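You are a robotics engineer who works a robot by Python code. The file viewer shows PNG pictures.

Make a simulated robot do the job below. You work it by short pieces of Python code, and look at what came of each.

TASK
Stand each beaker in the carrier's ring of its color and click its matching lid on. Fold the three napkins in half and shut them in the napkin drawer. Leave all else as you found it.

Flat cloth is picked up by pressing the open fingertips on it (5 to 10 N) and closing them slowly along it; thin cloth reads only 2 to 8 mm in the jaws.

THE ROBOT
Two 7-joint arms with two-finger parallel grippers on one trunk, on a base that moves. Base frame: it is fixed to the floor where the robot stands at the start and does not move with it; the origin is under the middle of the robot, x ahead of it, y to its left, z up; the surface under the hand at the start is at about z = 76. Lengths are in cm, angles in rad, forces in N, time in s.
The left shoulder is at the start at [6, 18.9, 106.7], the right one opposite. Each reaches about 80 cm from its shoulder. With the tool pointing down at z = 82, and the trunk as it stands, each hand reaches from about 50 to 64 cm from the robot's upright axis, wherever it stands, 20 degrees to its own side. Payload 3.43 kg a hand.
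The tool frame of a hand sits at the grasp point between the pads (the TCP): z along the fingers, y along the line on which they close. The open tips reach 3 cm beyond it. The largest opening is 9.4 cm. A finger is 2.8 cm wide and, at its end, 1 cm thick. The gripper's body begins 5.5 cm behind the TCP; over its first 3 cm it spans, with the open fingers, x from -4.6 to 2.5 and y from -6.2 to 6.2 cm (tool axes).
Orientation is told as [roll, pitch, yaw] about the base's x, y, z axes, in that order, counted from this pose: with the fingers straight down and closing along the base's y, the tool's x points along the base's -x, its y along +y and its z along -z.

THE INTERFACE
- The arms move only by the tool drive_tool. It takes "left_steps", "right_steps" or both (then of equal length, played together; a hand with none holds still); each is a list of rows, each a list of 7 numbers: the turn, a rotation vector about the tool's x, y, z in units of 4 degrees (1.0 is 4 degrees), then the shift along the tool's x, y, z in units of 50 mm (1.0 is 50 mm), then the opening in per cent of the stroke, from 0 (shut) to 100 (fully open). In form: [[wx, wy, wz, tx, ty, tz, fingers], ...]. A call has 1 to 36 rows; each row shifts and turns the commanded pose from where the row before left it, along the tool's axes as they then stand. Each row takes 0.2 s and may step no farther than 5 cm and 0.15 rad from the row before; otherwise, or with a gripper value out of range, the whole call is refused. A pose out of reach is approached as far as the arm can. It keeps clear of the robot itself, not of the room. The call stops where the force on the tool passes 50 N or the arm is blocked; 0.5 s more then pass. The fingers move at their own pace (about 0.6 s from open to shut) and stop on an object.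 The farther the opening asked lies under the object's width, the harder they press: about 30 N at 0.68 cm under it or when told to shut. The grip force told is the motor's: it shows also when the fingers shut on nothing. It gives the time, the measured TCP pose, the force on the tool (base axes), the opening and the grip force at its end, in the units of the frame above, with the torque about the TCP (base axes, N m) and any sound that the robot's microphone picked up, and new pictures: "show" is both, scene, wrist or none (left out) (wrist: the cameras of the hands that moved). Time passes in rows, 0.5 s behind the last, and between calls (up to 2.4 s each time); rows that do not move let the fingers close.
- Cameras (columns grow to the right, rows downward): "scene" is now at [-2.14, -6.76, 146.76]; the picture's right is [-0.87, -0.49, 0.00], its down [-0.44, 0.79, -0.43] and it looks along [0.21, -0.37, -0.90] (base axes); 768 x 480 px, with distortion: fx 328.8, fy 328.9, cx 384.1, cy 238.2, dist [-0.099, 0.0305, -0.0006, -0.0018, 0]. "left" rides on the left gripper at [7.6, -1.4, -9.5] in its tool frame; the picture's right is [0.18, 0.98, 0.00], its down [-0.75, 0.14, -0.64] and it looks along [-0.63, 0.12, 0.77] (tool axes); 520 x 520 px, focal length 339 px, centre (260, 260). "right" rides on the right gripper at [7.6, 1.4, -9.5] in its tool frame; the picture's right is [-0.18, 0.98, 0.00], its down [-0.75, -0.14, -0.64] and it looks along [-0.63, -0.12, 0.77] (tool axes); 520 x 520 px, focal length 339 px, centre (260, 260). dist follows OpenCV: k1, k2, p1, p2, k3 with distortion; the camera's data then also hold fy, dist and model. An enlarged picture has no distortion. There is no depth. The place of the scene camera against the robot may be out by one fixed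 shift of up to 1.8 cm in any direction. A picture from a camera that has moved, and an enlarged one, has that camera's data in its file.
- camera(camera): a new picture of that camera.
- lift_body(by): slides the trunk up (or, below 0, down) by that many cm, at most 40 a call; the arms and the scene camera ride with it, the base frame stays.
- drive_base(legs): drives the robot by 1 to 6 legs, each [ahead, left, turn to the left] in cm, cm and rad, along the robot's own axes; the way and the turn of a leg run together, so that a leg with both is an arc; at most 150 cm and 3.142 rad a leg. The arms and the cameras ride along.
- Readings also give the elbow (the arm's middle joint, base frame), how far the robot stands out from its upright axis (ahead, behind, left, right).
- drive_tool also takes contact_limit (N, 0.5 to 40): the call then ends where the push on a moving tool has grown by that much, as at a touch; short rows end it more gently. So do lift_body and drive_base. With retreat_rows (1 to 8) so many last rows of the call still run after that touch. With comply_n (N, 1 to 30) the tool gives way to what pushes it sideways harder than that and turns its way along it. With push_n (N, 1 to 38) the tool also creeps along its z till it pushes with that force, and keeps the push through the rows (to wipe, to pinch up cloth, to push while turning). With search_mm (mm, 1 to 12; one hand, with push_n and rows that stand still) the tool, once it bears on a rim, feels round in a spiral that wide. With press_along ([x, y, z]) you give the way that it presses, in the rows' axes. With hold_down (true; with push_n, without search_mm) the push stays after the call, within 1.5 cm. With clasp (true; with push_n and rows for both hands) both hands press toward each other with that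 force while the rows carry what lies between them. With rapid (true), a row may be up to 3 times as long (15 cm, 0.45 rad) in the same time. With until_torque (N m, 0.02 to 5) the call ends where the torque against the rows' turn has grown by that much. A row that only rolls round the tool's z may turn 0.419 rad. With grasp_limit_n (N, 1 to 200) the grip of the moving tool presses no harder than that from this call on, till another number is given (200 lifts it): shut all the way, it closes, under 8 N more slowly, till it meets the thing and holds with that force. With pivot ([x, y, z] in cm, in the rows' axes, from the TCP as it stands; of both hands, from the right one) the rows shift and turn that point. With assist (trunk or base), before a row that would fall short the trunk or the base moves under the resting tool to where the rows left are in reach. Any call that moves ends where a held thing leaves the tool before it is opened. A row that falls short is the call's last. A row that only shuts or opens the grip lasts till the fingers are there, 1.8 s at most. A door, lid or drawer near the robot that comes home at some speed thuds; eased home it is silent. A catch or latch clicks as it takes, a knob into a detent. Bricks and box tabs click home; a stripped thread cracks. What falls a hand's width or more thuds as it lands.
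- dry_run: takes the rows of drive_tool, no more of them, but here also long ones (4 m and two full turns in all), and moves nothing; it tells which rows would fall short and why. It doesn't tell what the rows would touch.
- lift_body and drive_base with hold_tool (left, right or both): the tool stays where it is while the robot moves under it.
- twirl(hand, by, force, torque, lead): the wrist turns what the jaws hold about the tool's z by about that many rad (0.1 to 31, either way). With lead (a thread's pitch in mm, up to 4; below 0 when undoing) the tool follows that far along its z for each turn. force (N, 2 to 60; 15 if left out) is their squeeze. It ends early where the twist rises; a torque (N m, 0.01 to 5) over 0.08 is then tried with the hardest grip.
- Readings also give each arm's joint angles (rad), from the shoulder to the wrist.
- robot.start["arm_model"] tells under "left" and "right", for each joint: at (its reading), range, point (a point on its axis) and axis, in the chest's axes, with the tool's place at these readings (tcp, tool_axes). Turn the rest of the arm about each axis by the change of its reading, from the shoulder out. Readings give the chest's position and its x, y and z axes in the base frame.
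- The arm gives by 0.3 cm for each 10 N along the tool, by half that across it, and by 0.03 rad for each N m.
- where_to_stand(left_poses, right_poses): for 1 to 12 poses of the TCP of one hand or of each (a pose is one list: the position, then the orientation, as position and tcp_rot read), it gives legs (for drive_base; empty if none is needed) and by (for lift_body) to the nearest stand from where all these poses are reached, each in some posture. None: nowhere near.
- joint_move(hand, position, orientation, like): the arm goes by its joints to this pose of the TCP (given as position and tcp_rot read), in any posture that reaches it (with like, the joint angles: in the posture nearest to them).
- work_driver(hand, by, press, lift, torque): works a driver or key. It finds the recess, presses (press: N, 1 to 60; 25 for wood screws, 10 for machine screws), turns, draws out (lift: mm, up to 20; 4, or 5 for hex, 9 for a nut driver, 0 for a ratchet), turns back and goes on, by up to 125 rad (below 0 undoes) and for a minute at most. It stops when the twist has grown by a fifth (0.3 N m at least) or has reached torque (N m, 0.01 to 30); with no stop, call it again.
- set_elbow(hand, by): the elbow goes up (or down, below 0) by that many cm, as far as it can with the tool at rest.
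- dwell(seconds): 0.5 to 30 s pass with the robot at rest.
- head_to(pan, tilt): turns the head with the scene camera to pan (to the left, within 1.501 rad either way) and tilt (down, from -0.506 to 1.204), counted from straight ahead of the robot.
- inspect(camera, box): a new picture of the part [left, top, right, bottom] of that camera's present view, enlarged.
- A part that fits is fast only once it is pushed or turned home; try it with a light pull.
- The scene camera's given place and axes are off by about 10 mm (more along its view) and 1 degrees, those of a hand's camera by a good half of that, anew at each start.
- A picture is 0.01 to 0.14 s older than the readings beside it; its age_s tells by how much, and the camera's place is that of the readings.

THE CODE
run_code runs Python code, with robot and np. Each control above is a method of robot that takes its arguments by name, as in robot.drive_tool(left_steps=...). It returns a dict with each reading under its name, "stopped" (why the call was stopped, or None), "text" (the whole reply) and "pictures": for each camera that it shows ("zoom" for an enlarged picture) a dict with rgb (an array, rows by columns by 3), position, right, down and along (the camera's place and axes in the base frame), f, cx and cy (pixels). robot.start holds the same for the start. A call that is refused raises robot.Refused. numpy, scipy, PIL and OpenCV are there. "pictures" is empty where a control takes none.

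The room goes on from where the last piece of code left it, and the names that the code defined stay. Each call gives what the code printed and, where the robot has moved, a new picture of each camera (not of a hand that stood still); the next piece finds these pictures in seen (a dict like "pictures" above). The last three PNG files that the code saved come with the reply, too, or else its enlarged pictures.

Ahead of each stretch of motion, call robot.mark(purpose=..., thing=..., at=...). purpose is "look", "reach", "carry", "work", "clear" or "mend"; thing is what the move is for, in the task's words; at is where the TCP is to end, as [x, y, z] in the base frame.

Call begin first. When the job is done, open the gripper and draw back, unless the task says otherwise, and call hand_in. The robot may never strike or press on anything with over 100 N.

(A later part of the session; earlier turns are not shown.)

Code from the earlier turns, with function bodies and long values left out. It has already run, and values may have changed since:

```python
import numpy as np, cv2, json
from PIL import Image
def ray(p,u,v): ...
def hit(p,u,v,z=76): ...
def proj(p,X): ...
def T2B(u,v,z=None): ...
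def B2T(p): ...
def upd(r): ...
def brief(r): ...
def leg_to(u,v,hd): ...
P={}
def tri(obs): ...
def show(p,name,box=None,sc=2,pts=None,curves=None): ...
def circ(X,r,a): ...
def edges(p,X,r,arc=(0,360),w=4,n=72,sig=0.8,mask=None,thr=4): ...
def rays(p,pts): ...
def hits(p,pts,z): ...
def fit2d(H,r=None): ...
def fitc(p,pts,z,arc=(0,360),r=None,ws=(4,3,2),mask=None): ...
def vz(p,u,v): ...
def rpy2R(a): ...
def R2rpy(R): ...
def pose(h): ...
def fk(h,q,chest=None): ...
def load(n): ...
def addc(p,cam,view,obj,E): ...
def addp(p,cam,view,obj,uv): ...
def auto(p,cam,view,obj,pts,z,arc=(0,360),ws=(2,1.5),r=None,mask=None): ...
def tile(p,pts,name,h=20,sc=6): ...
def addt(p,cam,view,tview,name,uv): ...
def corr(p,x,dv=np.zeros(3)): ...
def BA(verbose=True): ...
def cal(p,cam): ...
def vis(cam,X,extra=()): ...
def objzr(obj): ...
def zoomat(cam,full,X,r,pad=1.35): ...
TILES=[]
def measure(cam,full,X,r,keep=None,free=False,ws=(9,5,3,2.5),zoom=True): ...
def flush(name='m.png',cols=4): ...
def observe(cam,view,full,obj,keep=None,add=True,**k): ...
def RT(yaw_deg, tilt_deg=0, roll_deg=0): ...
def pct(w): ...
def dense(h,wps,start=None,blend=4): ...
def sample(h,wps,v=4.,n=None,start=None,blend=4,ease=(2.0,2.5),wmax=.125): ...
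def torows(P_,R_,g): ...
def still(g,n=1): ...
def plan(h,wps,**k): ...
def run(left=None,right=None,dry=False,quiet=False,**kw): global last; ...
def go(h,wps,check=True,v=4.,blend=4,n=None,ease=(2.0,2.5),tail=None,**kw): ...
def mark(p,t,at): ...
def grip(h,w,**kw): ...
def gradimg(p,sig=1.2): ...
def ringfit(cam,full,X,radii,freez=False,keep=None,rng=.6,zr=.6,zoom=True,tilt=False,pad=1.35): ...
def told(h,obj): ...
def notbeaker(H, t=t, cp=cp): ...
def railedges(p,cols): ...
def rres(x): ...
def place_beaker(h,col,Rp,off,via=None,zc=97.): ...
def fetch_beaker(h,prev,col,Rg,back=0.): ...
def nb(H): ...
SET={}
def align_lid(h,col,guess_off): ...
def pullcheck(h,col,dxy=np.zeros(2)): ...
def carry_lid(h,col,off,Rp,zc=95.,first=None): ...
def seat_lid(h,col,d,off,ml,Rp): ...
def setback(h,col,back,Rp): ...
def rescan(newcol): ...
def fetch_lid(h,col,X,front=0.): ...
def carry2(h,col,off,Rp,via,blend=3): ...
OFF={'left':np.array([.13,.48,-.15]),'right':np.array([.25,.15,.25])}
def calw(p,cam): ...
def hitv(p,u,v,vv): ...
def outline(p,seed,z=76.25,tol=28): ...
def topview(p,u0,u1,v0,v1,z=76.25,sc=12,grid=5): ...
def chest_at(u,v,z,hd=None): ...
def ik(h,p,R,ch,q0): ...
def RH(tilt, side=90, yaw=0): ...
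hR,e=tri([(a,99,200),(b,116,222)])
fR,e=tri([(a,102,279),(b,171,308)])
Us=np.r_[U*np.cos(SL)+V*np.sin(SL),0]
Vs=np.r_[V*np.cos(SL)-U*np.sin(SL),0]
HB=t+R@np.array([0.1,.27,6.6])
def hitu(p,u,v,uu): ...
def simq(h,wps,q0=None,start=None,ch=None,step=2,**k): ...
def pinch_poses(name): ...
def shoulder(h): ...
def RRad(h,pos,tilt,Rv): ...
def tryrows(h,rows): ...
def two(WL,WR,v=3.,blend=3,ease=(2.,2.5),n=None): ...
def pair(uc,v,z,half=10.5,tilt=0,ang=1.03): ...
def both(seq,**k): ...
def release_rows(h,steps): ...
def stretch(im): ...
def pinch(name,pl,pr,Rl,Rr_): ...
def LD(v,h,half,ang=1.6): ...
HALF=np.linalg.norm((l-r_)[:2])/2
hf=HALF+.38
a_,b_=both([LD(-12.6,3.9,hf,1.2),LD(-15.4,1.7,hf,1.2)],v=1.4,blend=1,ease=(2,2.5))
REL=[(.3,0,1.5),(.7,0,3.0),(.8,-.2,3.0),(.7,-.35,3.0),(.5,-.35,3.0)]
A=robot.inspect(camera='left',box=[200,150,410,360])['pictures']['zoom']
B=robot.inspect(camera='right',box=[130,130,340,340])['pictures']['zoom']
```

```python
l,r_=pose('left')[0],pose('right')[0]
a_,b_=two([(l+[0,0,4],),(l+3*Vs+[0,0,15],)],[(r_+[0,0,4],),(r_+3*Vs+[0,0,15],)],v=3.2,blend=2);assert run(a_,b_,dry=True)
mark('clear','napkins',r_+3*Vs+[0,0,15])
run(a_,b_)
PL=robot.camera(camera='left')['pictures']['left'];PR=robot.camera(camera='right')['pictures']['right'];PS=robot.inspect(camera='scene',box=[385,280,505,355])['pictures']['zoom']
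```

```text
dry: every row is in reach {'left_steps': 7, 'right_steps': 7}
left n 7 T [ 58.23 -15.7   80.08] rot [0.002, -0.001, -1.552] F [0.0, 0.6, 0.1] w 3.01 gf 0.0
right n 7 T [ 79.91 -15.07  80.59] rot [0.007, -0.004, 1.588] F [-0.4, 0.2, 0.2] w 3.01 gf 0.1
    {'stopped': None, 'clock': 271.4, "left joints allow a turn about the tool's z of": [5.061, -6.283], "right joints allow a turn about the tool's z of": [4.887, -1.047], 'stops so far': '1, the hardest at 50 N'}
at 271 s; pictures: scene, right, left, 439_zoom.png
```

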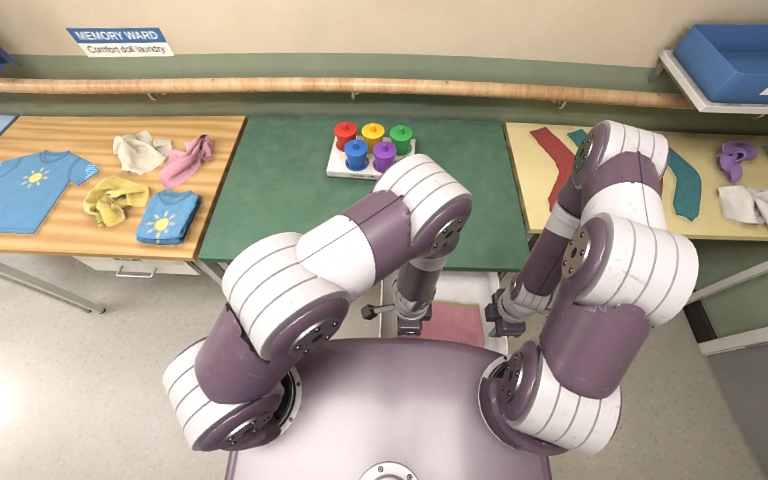

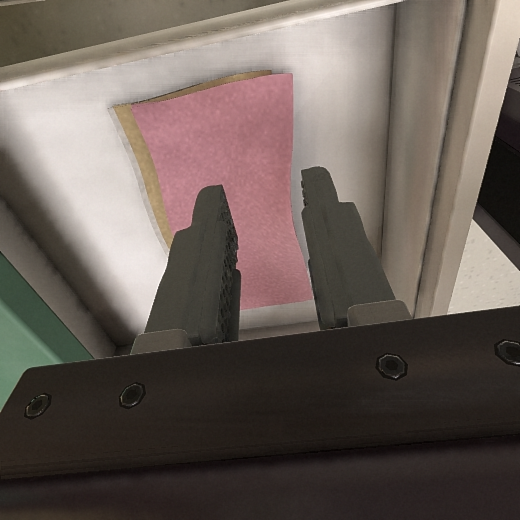

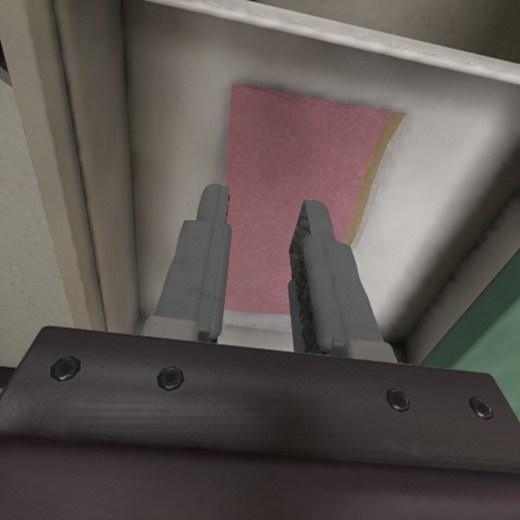

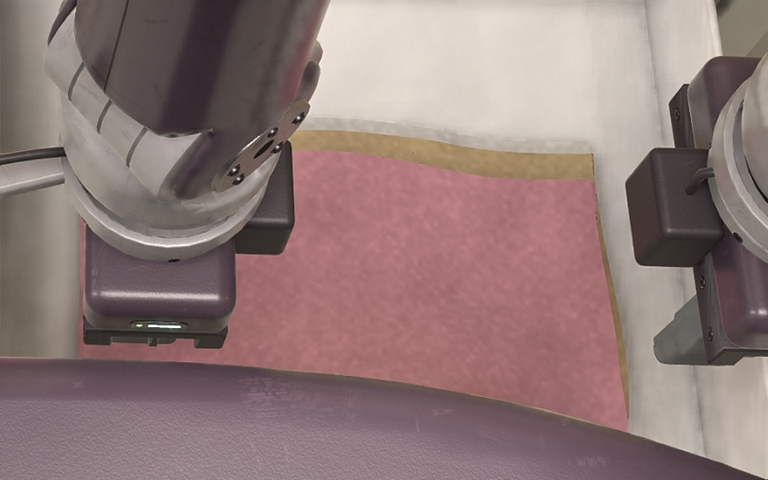

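```python
def avgzoom(cam,box,n=4):
    ps=[robot.inspect(camera=cam,box=box)['pictures']['zoom'] for _ in range(n)];p=dict(ps[0]);p['rgb']=np.mean([q['rgb'] for q in ps],0).astype(np.float32);return calw(p,cam)
ZL=avgzoom('left',[190,75,440,325]);ZR=avgzoom('right',[95,60,345,310]);ZS=avgzoom('scene',[385,280,505,355])
def tex(p,z,dv=0):
    im=topview(p,55,84,-20+dv,-2+dv,z=z,sc=10,grid=0).astype(np.float32)
    m=(im[...,0]-im[...,1]>30)&(im[...,2]>im[...,1]-8)&(im[...,0]>95);m=cv2.erode(m.astype(np.uint8),np.ones((5,5),np.uint8)).astype(np.float32)
    g=im.sum(2);bl=lambda x,s:cv2.GaussianBlur(x*m,(0,0),s)/(cv2.GaussianBlur(m,(0,0),s)+1e-3)
    return (bl(g,1.)-bl(g,5))*m,m
def sweep(p1,p2):
    best=None;zs=np.arange(61,66.5,.1)
    for dv in np.arange(-.4,.41,.1):
        S_=[]
        for z in zs:
            a,ma=tex(p1,z);b,mb=tex(p2,z,dv);m=ma*mb;G=lambda x:cv2.GaussianBlur(x,(0,0),9)
            S_.append(np.where(G(m)>.45,G(a*b*m)/np.sqrt(G(a*a*m)*G(b*b*m)+1e-3),0))
        S_=np.array(S_);sc=S_.max(0).sum()
        if best is None or sc>best[0]:best=(sc,dv,zs[S_.argmax(0)],S_.max(0))
    return best
for nm,(p1,p2) in dict(LR=(ZL,ZR),SR=(ZS,ZR),SL=(ZS,ZL)).items():
    sc,dv,Z,Cc=sweep(p1,p2);print(nm,'dv',round(dv,1),'u=58..82 by 2')
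    for v in np.arange(-6,-18,-1.):
        i=int((-2-v)*10);print('%4d'%v,' '.join(('%4.1f'%Z[i,int((u-55)*10)]) if Cc[i,int((u-55)*10)]>.5 else '  . ' for u in range(58,83,2)))
Image.fromarray(np.hstack([np.clip(ZL['rgb']*1.3,0,255),np.clip(ZR['rgb']*1.3,0,255)]).astype(np.uint8)).save('a.png')
```

```text
LR dv 0.1 u=58..82 by 2
  -6   .    .    .    .    .    .    .    .    .    .    .    .    . 
  -7   .    .    .    .    .    .    .    .    .    .    .    .    . 
  -8   .    .    .    .    .    .    .    .    .    .    .  62.1   . 
  -9   .    .    .    .    .    .    .    .    .  61.9 61.9 62.0   . 
 -10 61.9 61.8   .    .    .    .    .    .    .  61.9 61.9 62.0   . 
 -11 61.9 61.8 61.7 61.7 61.8   .    .    .    .  61.9 61.9 62.1   . 
 -12 61.9 61.8 61.8 61.8   .    .    .    .    .    .  62.0 62.1   . 
 -13 61.9 61.9 61.8   .    .    .    .    .    .    .    .  62.1   . 
 -14 61.9 61.9   .    .    .    .    .    .    .    .    .  62.2   . 
 -15 61.9   .    .    .    .    .    .    .    .    .    .  62.3   . 
 -16   .    .    .    .    .    .    .    .    .    .    .    .    . 
 -17   .  62.3   .    .    .    .    .    .    .    .    .    .    . 
SR dv -0.1 u=58..82 by 2
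  -6   .    .    .    .    .    .    .  61.7 61.6 61.6 61.6 61.7   . 
  -7   .    .    .    .    .    .    .  61.6 61.6 61.6 61.5 61.6   . 
  -8   .    .    .    .    .    .    .    .  61.5 61.5 61.5 61.6   . 
  -9   .    .    .    .    .    .    .    .  61.5 61.5 61.5 61.6   . 
 -10   .    .    .    .    .    .    .    .  61.6 61.5 61.5 61.6   . 
 -11   .    .    .    .  61.6 61.7 61.8 61.9 61.7 61.6 61.5 61.6   . 
 -12   .    .    .    .  61.7   .    .  62.1 62.0   .  61.6 61.6   . 
 -13   .    .    .    .    .    .    .  62.3 62.5   .  61.8 61.7   . 
 -14   .    .    .    .    .    .    .    .  62.7 62.6 62.2 61.8   . 
 -15   .    .    .    .    .  62.9   .    .  63.1 62.8 62.6 61.9   . 
 -16   .    .    .    .    .    .    .    .    .  63.0 62.7 62.0   . 
 -17   .    .    .    .    .    .    .    .    .    .    .    .    . 
SL dv -0.1 u=58..82 by 2
  -6   .    .    .    .    .    .    .    .    .    .    .    .    . 
  -7   .    .    .    .    .    .    .    .    .    .    .    .    . 
  -8   .    .    .    .    .    .    .    .    .    .    .  62.4   . 
  -9   .    .    .    .    .    .    .    .    .  62.3 62.3 62.4   . 
 -10   .    .    .    .    .  62.0   .  62.4 62.3 62.3 62.3 62.4   . 
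 -11   .    .    .    .  62.3 62.3 62.5 62.5 62.4 62.3 62.3 62.4   . 
 -12   .    .    .    .  62.5 62.6 62.6 62.8   .    .  62.4 62.5   . 
 -13   .    .    .  62.6   .  62.9   .  63.0   .    .  62.6 62.5   . 
 -14   .    .    .  63.2 63.2 63.3   .    .    .    .  62.8 62.6   . 
 -15   .    .    .    .  63.5 63.6 63.9   .  63.7   .    .  62.6   . 
 -16   .    .    .    .    .    .    .    .    .    .    .    .    . 
 -17   .    .    .    .    .    .    .    .    .    .    .    .    .
at 271 s; pictures: a.png
```

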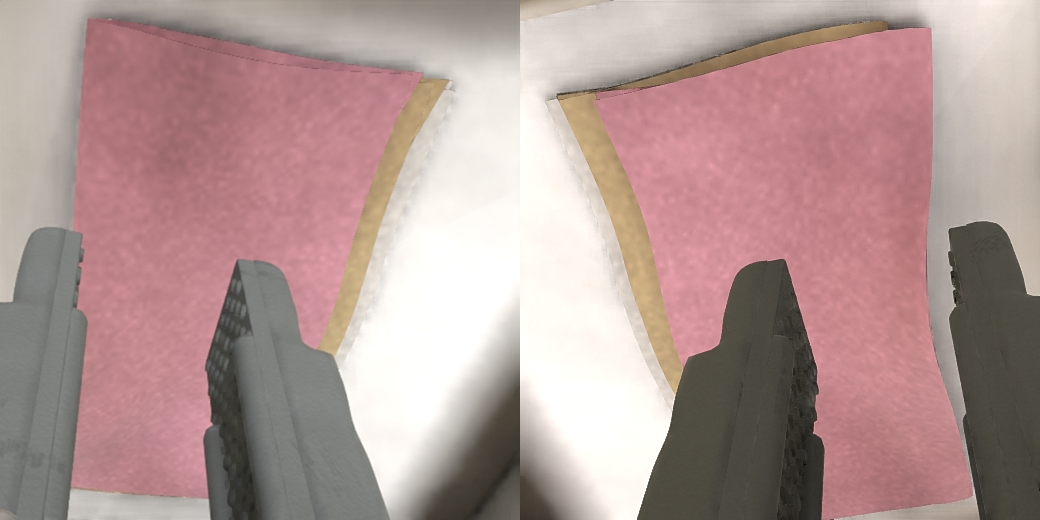

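```python
l,Rl=pose('left');r_,Rr_=pose('right')
Wr=lambda u,v,ztip:T2B(u,v,ztip+3.05)+OFF['right']
WR=[(Wr(72,-14.3,70),None,pct(1.3)),(Wr(72,-14.7,64.2),),(Wr(72,-15.8,62.4),)]
WL=[(l+[0,0,4]-5*Us,),(T2B(36,-12,86),None,100)]
b_=plan('right',WR,v=2.6,blend=[3,.5],ease=(2,5));a_=plan('left',WL,v=3,blend=4,n=len(b_))
assert run(a_,b_,dry=True)
mark('work','napkins',Wr(72,-15.8,62))
run(a_,b_)
r=go('right',[(Wr(72,-16.0,61.4),)],v=.25,ease=(.5,.5),contact_limit=4,check=False)
print('tips at',pose('right')[0][2]-OFF['right'][2]-3.05)
p=pose('right')[0]
mark('clear','napkins',Wr(74.5,-13.5,77))
go('right',[(p+[0,0,4],),(Wr(74.5,-13.5,77),RH(0,90))],v=3,blend=2)
PS2=robot.inspect(camera='scene',box=[385,280,505,355])['pictures']['zoom']
```

```text
dry: every row is in reach {'left_steps': 10, 'right_steps': 10}
left n 10 T [ 36.08 -12.03  86.04] rot [0.005, 0.004, -1.554] F [0.1, 0.3, -0.1] w 9.38 gf 0.0
right n 10 T [ 71.75 -15.62  65.72] rot [0.005, -0.003, 1.586] F [-0.2, 0.1, 0.1] w 1.31 gf 0.0
    {'stopped': None, 'clock': 274.4, "left joints allow a turn about the tool's z of": [1.396, -4.538], "right joints allow a turn about the tool's z of": [4.363, -1.396], 'stops so far': '1, the hardest at 50 N'}
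right n 5 T [ 71.71 -15.69  65.03] rot [0.005, -0.003, 1.586] F [-0.1, 0.0, 1.0] w 1.31 gf 0.3
    {'stopped': "stopped in row 5 (right hand): the force on the tool changed by as much as was asked; the commanded pose now lies on the row's line, as far along as the tool got", 'clock': 276.1, "right joints allow a turn about the tool's z of": [4.363, -1.396], 'stops so far': '1, the hardest at 50 N', 'stopped in row 5 (right hand)': "the force on the tool changed by as much as was asked; the commanded pose now lies on the row's line, as far along as the tool got"}
tips at 61.730000000000004
right n 7 T [ 74.17 -13.44  80.28] rot [0.002, 0.003, 1.595] F [-0.4, 0.2, -0.2] w 1.29 gf 0.1
    {'stopped': None, 'clock': 277.9, "right joints allow a turn about the tool's z of": [4.538, -1.396], 'stops so far': '1, the hardest at 50 N'}
at 278 s; pictures: scene, right, left, 458_zoom.png
```

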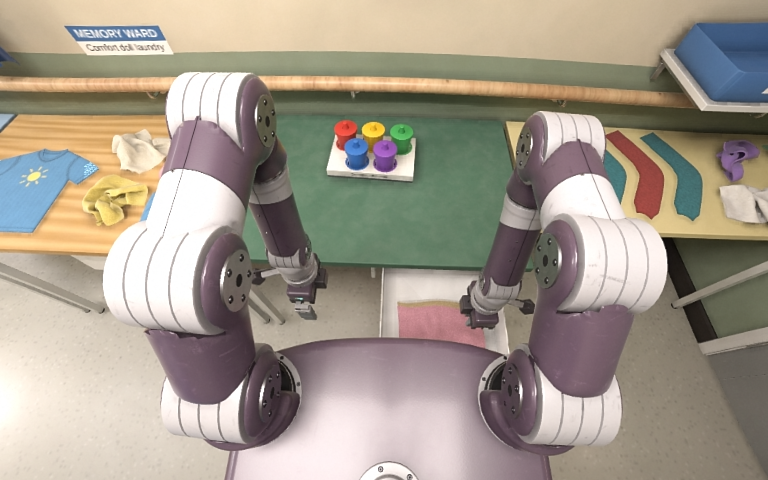

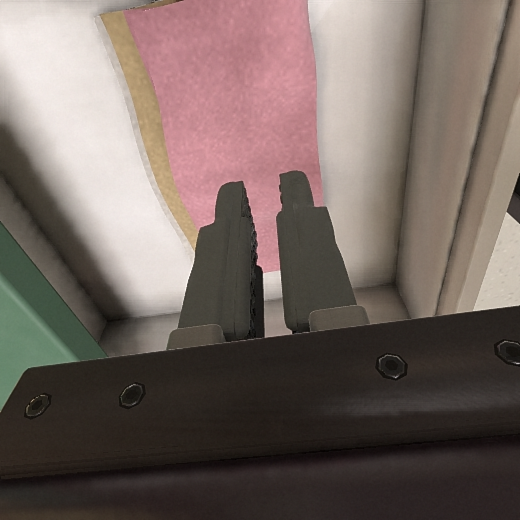

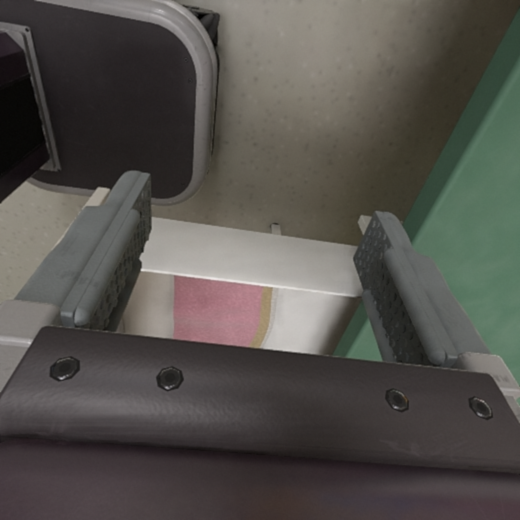

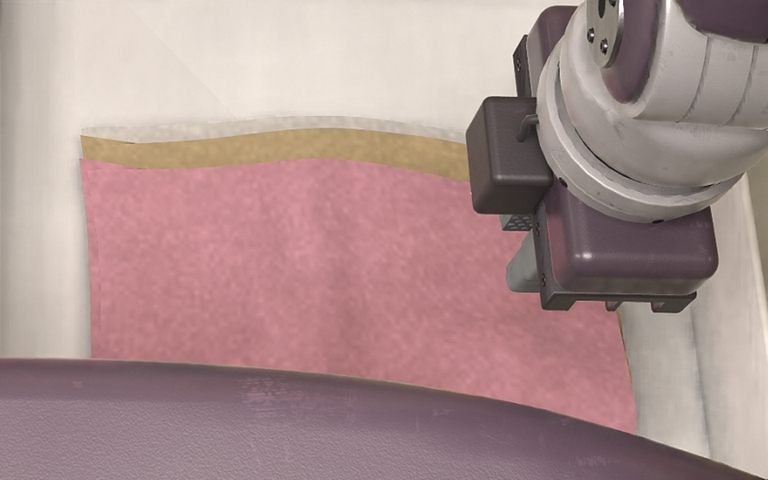

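```python
ZR=avgzoom('right',[90,0,370,280]);ZS=avgzoom('scene',[385,280,505,355])
sc,dv,Z,Cc=sweep(ZS,ZR);print('dv',round(dv,1),'u=58..82 by 2')
for v in np.arange(-6,-18,-1.):
    i=int((-2-v)*10);print('%4d'%v,' '.join(('%4.1f'%Z[i,int((u-55)*10)]) if Cc[i,int((u-55)*10)]>.5 else '  . ' for u in range(58,83,2)))
mark('reach','napkin drawer',pose('right')[0]-19*Vs)
r=brief(robot.drive_base(legs=[[-19,0,0]]));print(B2T(r['robot x, y, heading'][:2]),r['robot x, y, heading'])
P['Zs']=robot.inspect(camera='scene',box=[375,225,505,310])['pictures']['zoom']
Image.fromarray(P['Zs']['rgb']).save('a.png');Image.fromarray(topview(calw(P['Zs'],'scene'),50,88,-28,4,z=61.8,sc=20)).save('b.png')
```

```text
dv -0.0 u=58..82 by 2
  -6   .    .    .    .  61.9 61.9 61.8 61.7 61.8   .    .    .    . 
  -7   .    .    .    .  61.9 61.9 61.7 61.7 61.7   .    .    .    . 
  -8   .    .    .    .    .  61.9 61.7 61.7 61.7 61.6   .    .    . 
  -9   .    .    .    .    .  61.7 61.8 61.6 61.6 61.6   .    .    . 
 -10   .    .    .    .    .    .  61.8 61.6 61.6 61.7   .    .    . 
 -11   .    .    .    .    .  62.1 61.8 61.7 61.7 61.8   .    .    . 
 -12 61.8 61.8 61.7   .  62.5 62.3 61.9 61.7 61.8 62.1 62.4 62.1   . 
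 -13   .  61.8 61.7   .  62.6 62.4 62.0 61.8 62.0 62.4 62.5 62.2   . 
 -14   .    .    .    .    .  62.4 62.0 61.8 62.0 62.6 62.7 62.6   . 
 -15   .    .    .    .    .    .  62.0 61.8 62.1 62.7 62.9 62.9   . 
 -16   .    .    .    .    .    .    .    .    .  62.8 63.0 63.0   . 
 -17   .    .    .    .    .    .    .    .    .    .    .    .    . 
stopped: None | t 279.9
left T [ 36.76 -30.98  86.1 ] rot [0.007, 0.003, -2.004] F [-0.1, 0.4, -0.2] w 9.38 gf 0.0
right T [ 74.85 -32.34  80.28] rot [0.002, 0.003, 1.145] F [-0.4, 0.0, -0.2] w 1.29 gf 0.1
[ 55.38 -59.55] [-51.06, -7.35, -0.418]
at 280 s; pictures: scene, right, left, a.png, b.png
```

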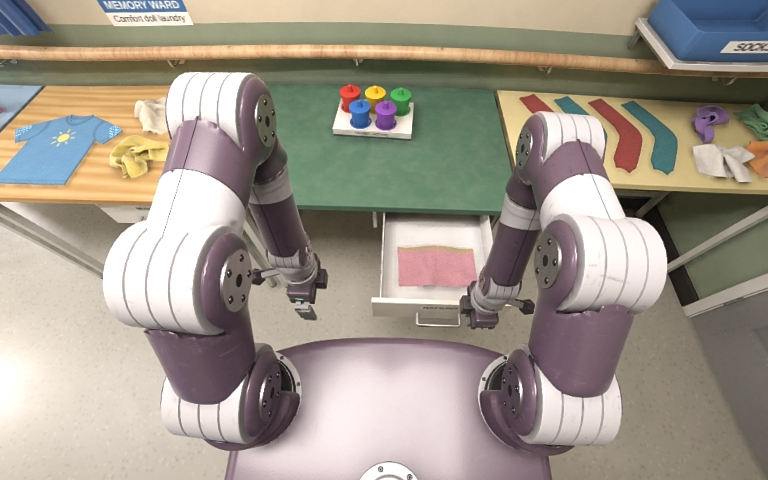

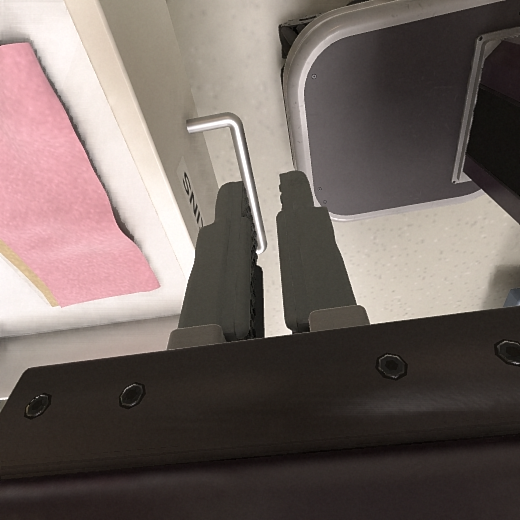

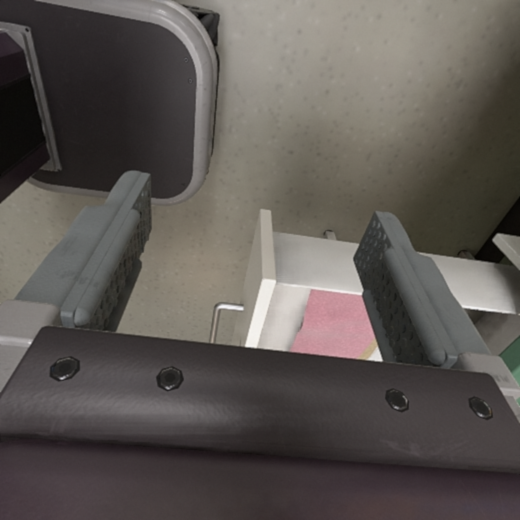

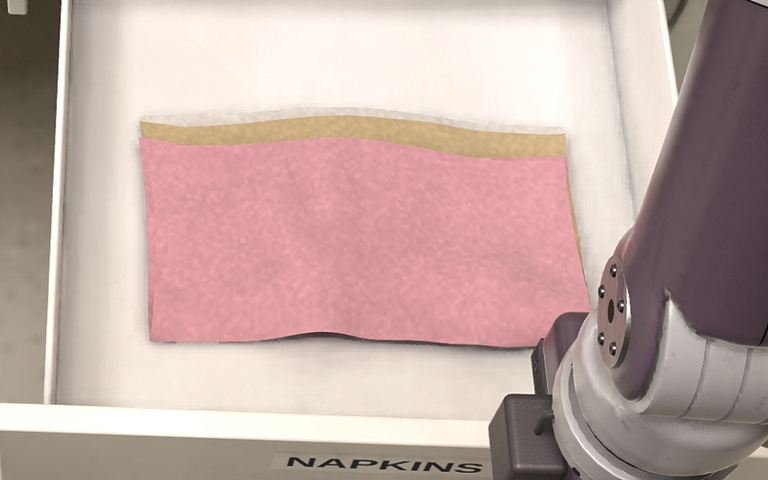

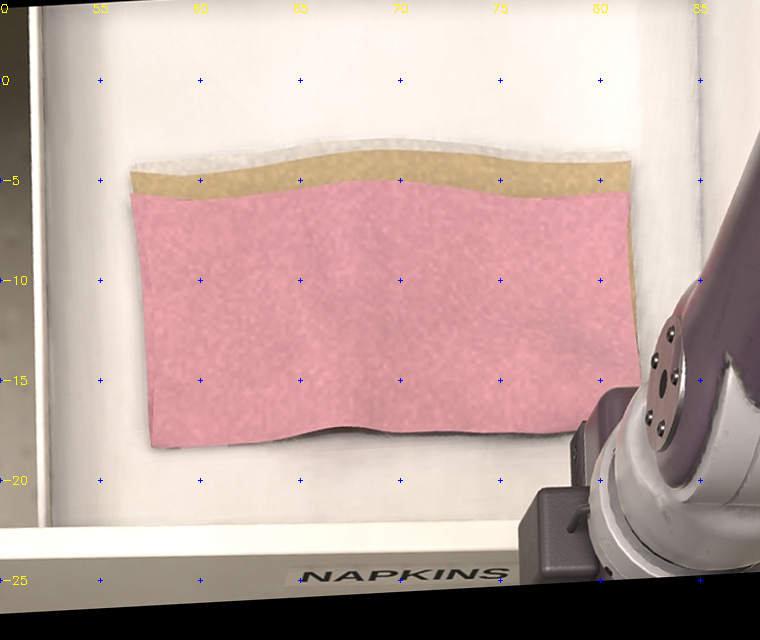

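```python
P['Rs']=robot.inspect(camera='right',box=[0,30,290,320])['pictures']['zoom']
def tip(v,tilt,z=69.0):
    R=RH(tilt,90);return (T2B(74.6-.018*(v+28),v,z)+OFF['right']-3.0*R[:,2],R)
W1=[tip(-32,15,73.5)+(0.,),tip(-29.8,35)]
r1=plan('right',W1,v=2.5,blend=2)
W2=[tip(-10,46),tip(-1.0,52)]
r2=plan('right',W2,v=1.7,blend=3,start=tip(-29.8,35),ease=(5,3));r2=[x[:6]+[0.] for x in r2]
print(len(r1),len(r2));assert run(right=r1+r2+plan('right',[tip(3,52)+(0.,)],start=tip(-1,52)),dry=True)
simq('right',W1+W2,v=3,step=2)
mark('reach','napkin drawer',tip(-29.8,35)[0]);run(right=r1)
r2=plan('right',W2,v=1.7,blend=3,ease=(5,3))
mark('work','napkin drawer',tip(1.8,52)[0]);run(right=r2)
Image.fromarray(P['Rs']['rgb']).save('a.png')
```

```text
7 20
dry: every row is in reach {'right_steps': 30}
2 [ 75. -32.  78.] [ 0.07  0.79  0.8   2.04 -0.01 -0.64 -1.61] 0.0
4 [ 74. -32.  75.] [ 0.07  0.95  0.96  1.89 -0.03 -1.05 -1.61] 0.0
6 [ 74. -30.  72.] [ 0.08  1.12  1.03  1.68 -0.04 -1.3  -1.61] 0.0
8 [ 74. -24.  72.] [ 0.06  1.13  0.94  1.6  -0.03 -1.2  -1.59] 0.0
10 [ 74. -18.  71.] [ 0.05  1.15  0.85  1.5  -0.03 -1.1  -1.58] 0.0
12 [ 74. -12.  71.] [ 0.05  1.21  0.75  1.38 -0.02 -1.   -1.58] 0.0
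14 [74. -6. 71.] [ 0.04  1.3   0.65  1.23 -0.02 -0.91 -1.57] 0.0
16 [74. -3. 71.] [ 0.04  1.36  0.59  1.14 -0.02 -0.86 -1.57] 0.0
right n 7 T [ 74.45 -31.38  71.7 ] rot [-0.612, 0.0, 1.59] F [-0.2, 0.2, 0.1] w 0.0 gf 22.6
    {'stopped': None, 'clock': 281.6, "right joints allow a turn about the tool's z of": [4.538, -1.396], 'stops so far': '1, the hardest at 50 N'}
right n 20 T [74.03 -3.88 71.15] rot [-0.896, 0.005, 1.581] F [-15.2, 4.1, 5.7] w 0.0 gf 23.2
    {'stopped': None, 'clock': 285.9, "right joints allow a turn about the tool's z of": [4.538, -1.396], 'stops so far': '1, the hardest at 50 N'}
at 286 s; pictures: scene, right, a.png
```

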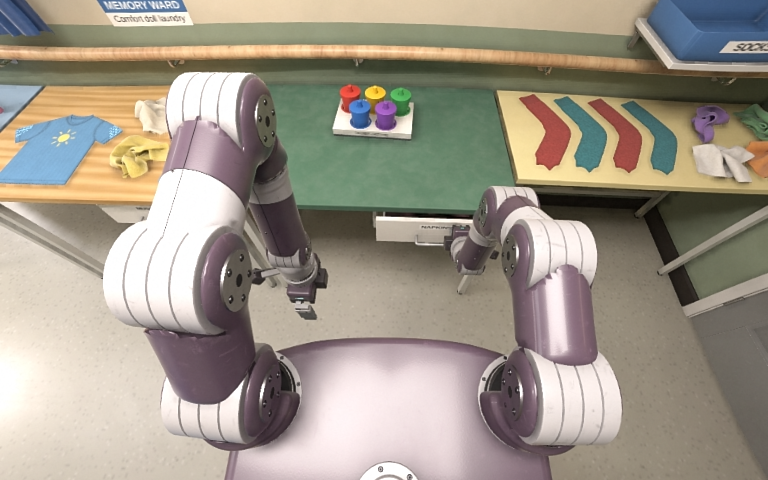

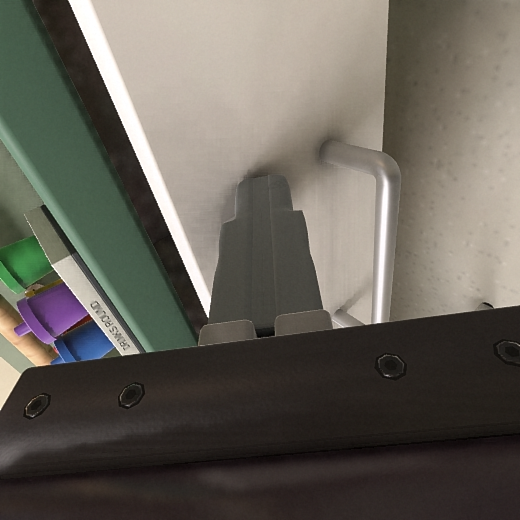

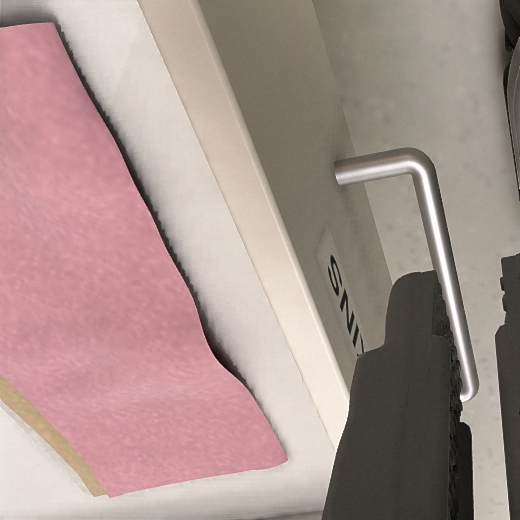

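```python
p,R=pose('right')
r=go('right',[(p+5*Vs,R)],v=.35,ease=(1,1),contact_limit=16,check=False)
print(B2T(pose('right')[0]+3*R[:,2]))
full=robot.camera(camera='right')['pictures']['right'];c=cal(full,'right')
show(full,'a.png',sc=2,pts=proj(c,[hR,fR,HB]))
```

```text
right n 15 T [73.96  0.1  71.2 ] rot [-0.899, 0.003, 1.579] F [-8.0, 0.1, 5.3] w 0.0 gf 23.0
    {'stopped': "stopped in row 15 (right hand): the force on the tool changed by as much as was asked; the commanded pose now lies on the row's line, as far along as the tool got", 'clock': 289.5, "right joints allow a turn about the tool's z of": [4.538, -1.396], 'heard': 'thud', 'stops so far': '1, the hardest at 50 N', 'stopped in row 15 (right hand)': "the force on the tool changed by as much as was asked; the commanded pose now lies on the row's line, as far along as the tool got"}
[73.95  2.44 69.33]
at 289 s; pictures: scene, right, a.png
```

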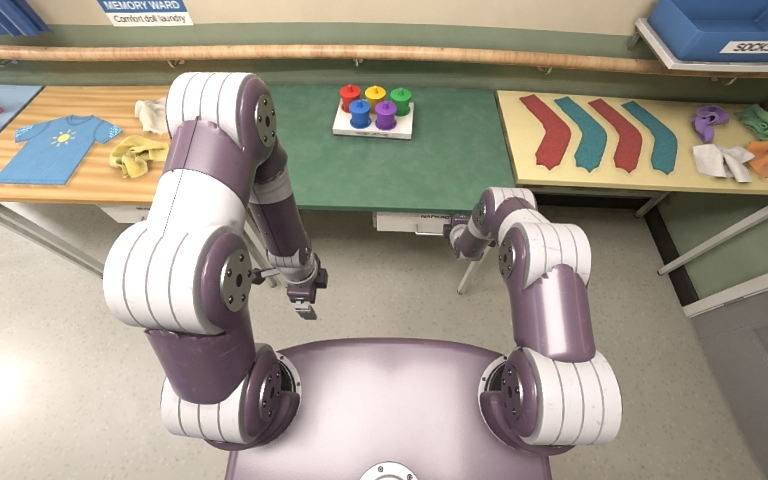

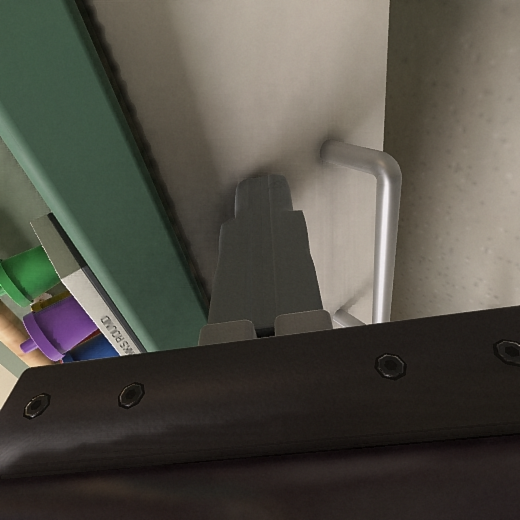

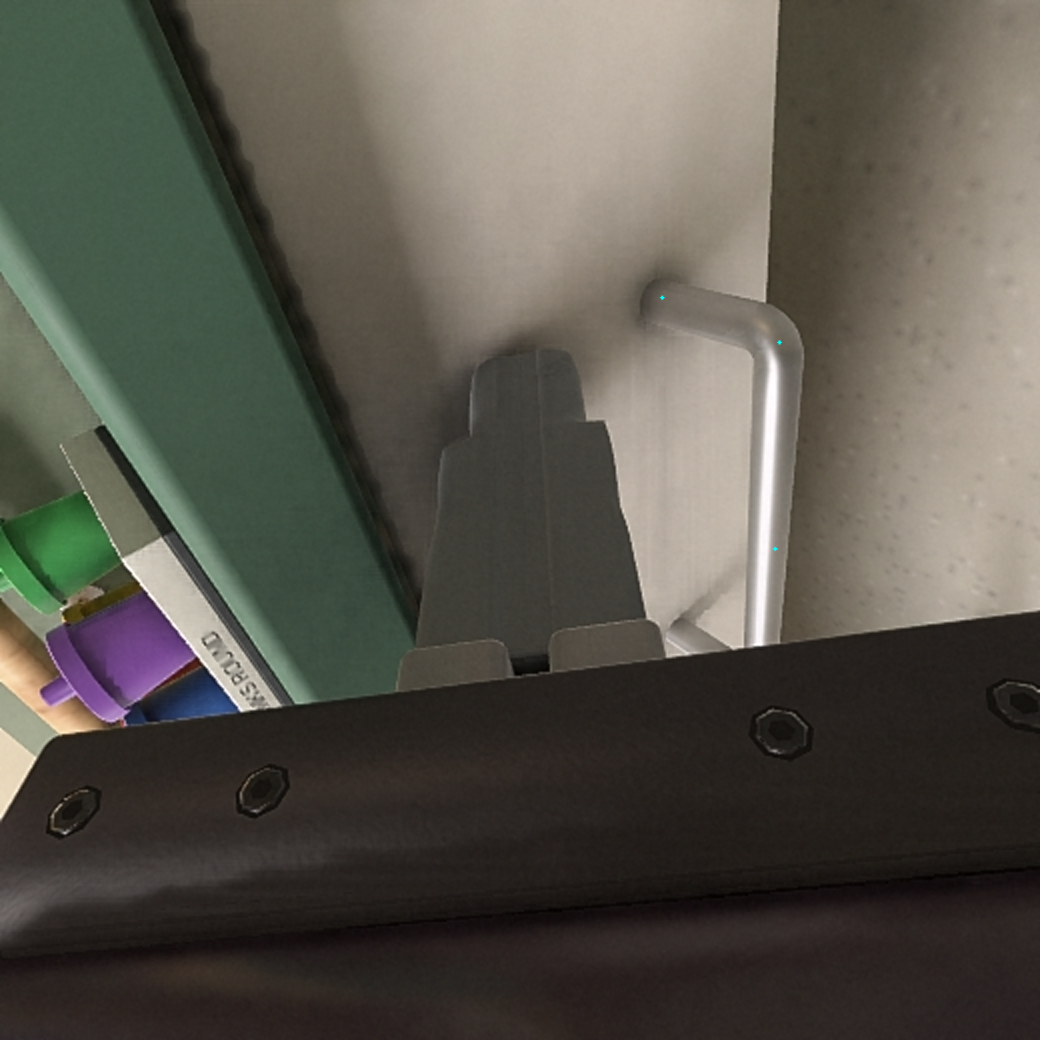

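```python
p,R=pose('right');end=p-20*Vs+[0,0,10]
mark('clear','napkin drawer',end)
go('right',[(p-7*R[:,2],R,0.),(end,R,100.)],v=3.2,blend=3)
full=robot.camera(camera='scene')['pictures']['scene']
for c in SET:
    mm=ringfit('scene',full,SET[c]+[0,0,.4],(3.54,),rng=.6);print(c,mm['X']-SET[c])
TILES.clear()
Zf=robot.inspect(camera='scene',box=[365,195,505,260])['pictures']['zoom']
show(cal(Zf,'scene'),'a.png',sc=1,pts=proj(calw(Zf,'scene'),[T2B(62.76,-.65,64.38),T2B(74.65,-.38,64.2),T2B(49.66,2.45,59.7)]))
Image.fromarray(robot.inspect(camera='scene',box=[320,75,430,145])['pictures']['zoom']['rgb']).save('b.png')
```

```text
right n 9 T [ 74.39 -19.68  80.94] rot [-0.904, 0.002, 1.588] F [-0.1, -0.1, -0.2] w 9.4 gf 0.0
    {'stopped': None, 'clock': 291.7, "right joints allow a turn about the tool's z of": [4.538, -1.396], 'stops so far': '1, the hardest at 50 N'}
scene T [37.91 42.46 85.77]  n [66] e 0.010 radii [3.55] 
red [-0.07  0.15  0.4 ]
scene T [46.6  42.18 85.77]  n [69] e 0.010 radii [3.55] 
yellow [-0.05  0.14  0.4 ]
scene T [55.42 41.66 85.77]  n [69] e 0.006 radii [3.546] 
green [-0.04  0.15  0.4 ]
scene T [42.02 34.47 85.77]  n [63] e 0.013 radii [3.553] 
blue [-0.07  0.15  0.4 ]
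scene T [50.66 34.13 85.77]  n [64] e 0.014 radii [3.554] 
purple [-0.06  0.14  0.4 ]
at 292 s; pictures: scene, right, a.png, b.png
```

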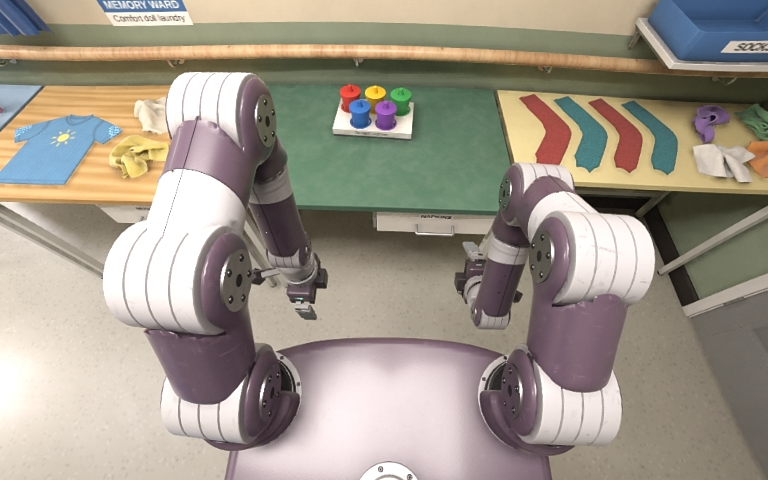

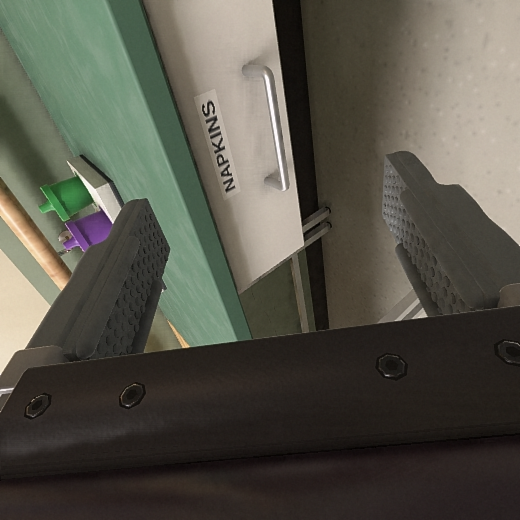

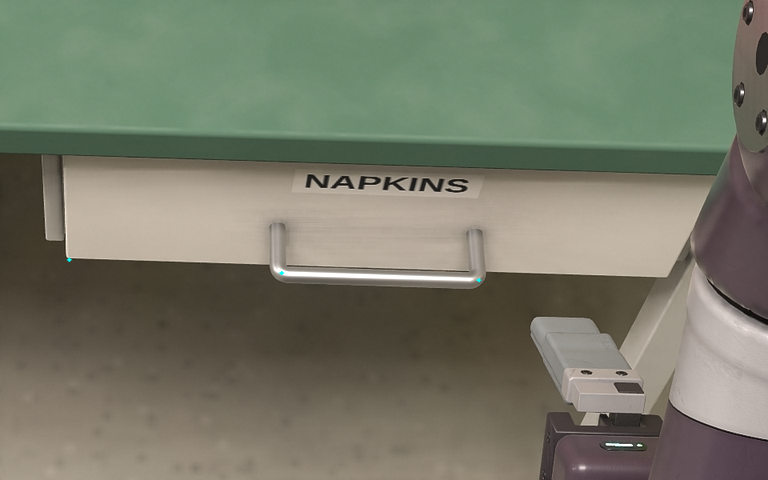

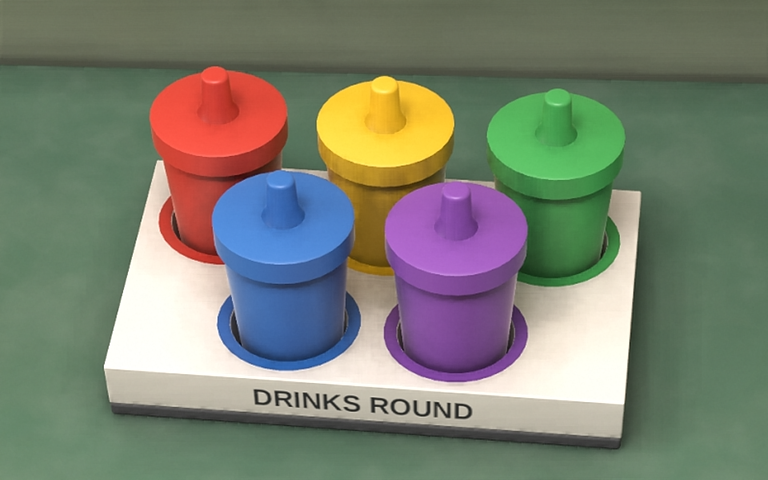

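Request:
hand_in()

```text
Handed in.
```

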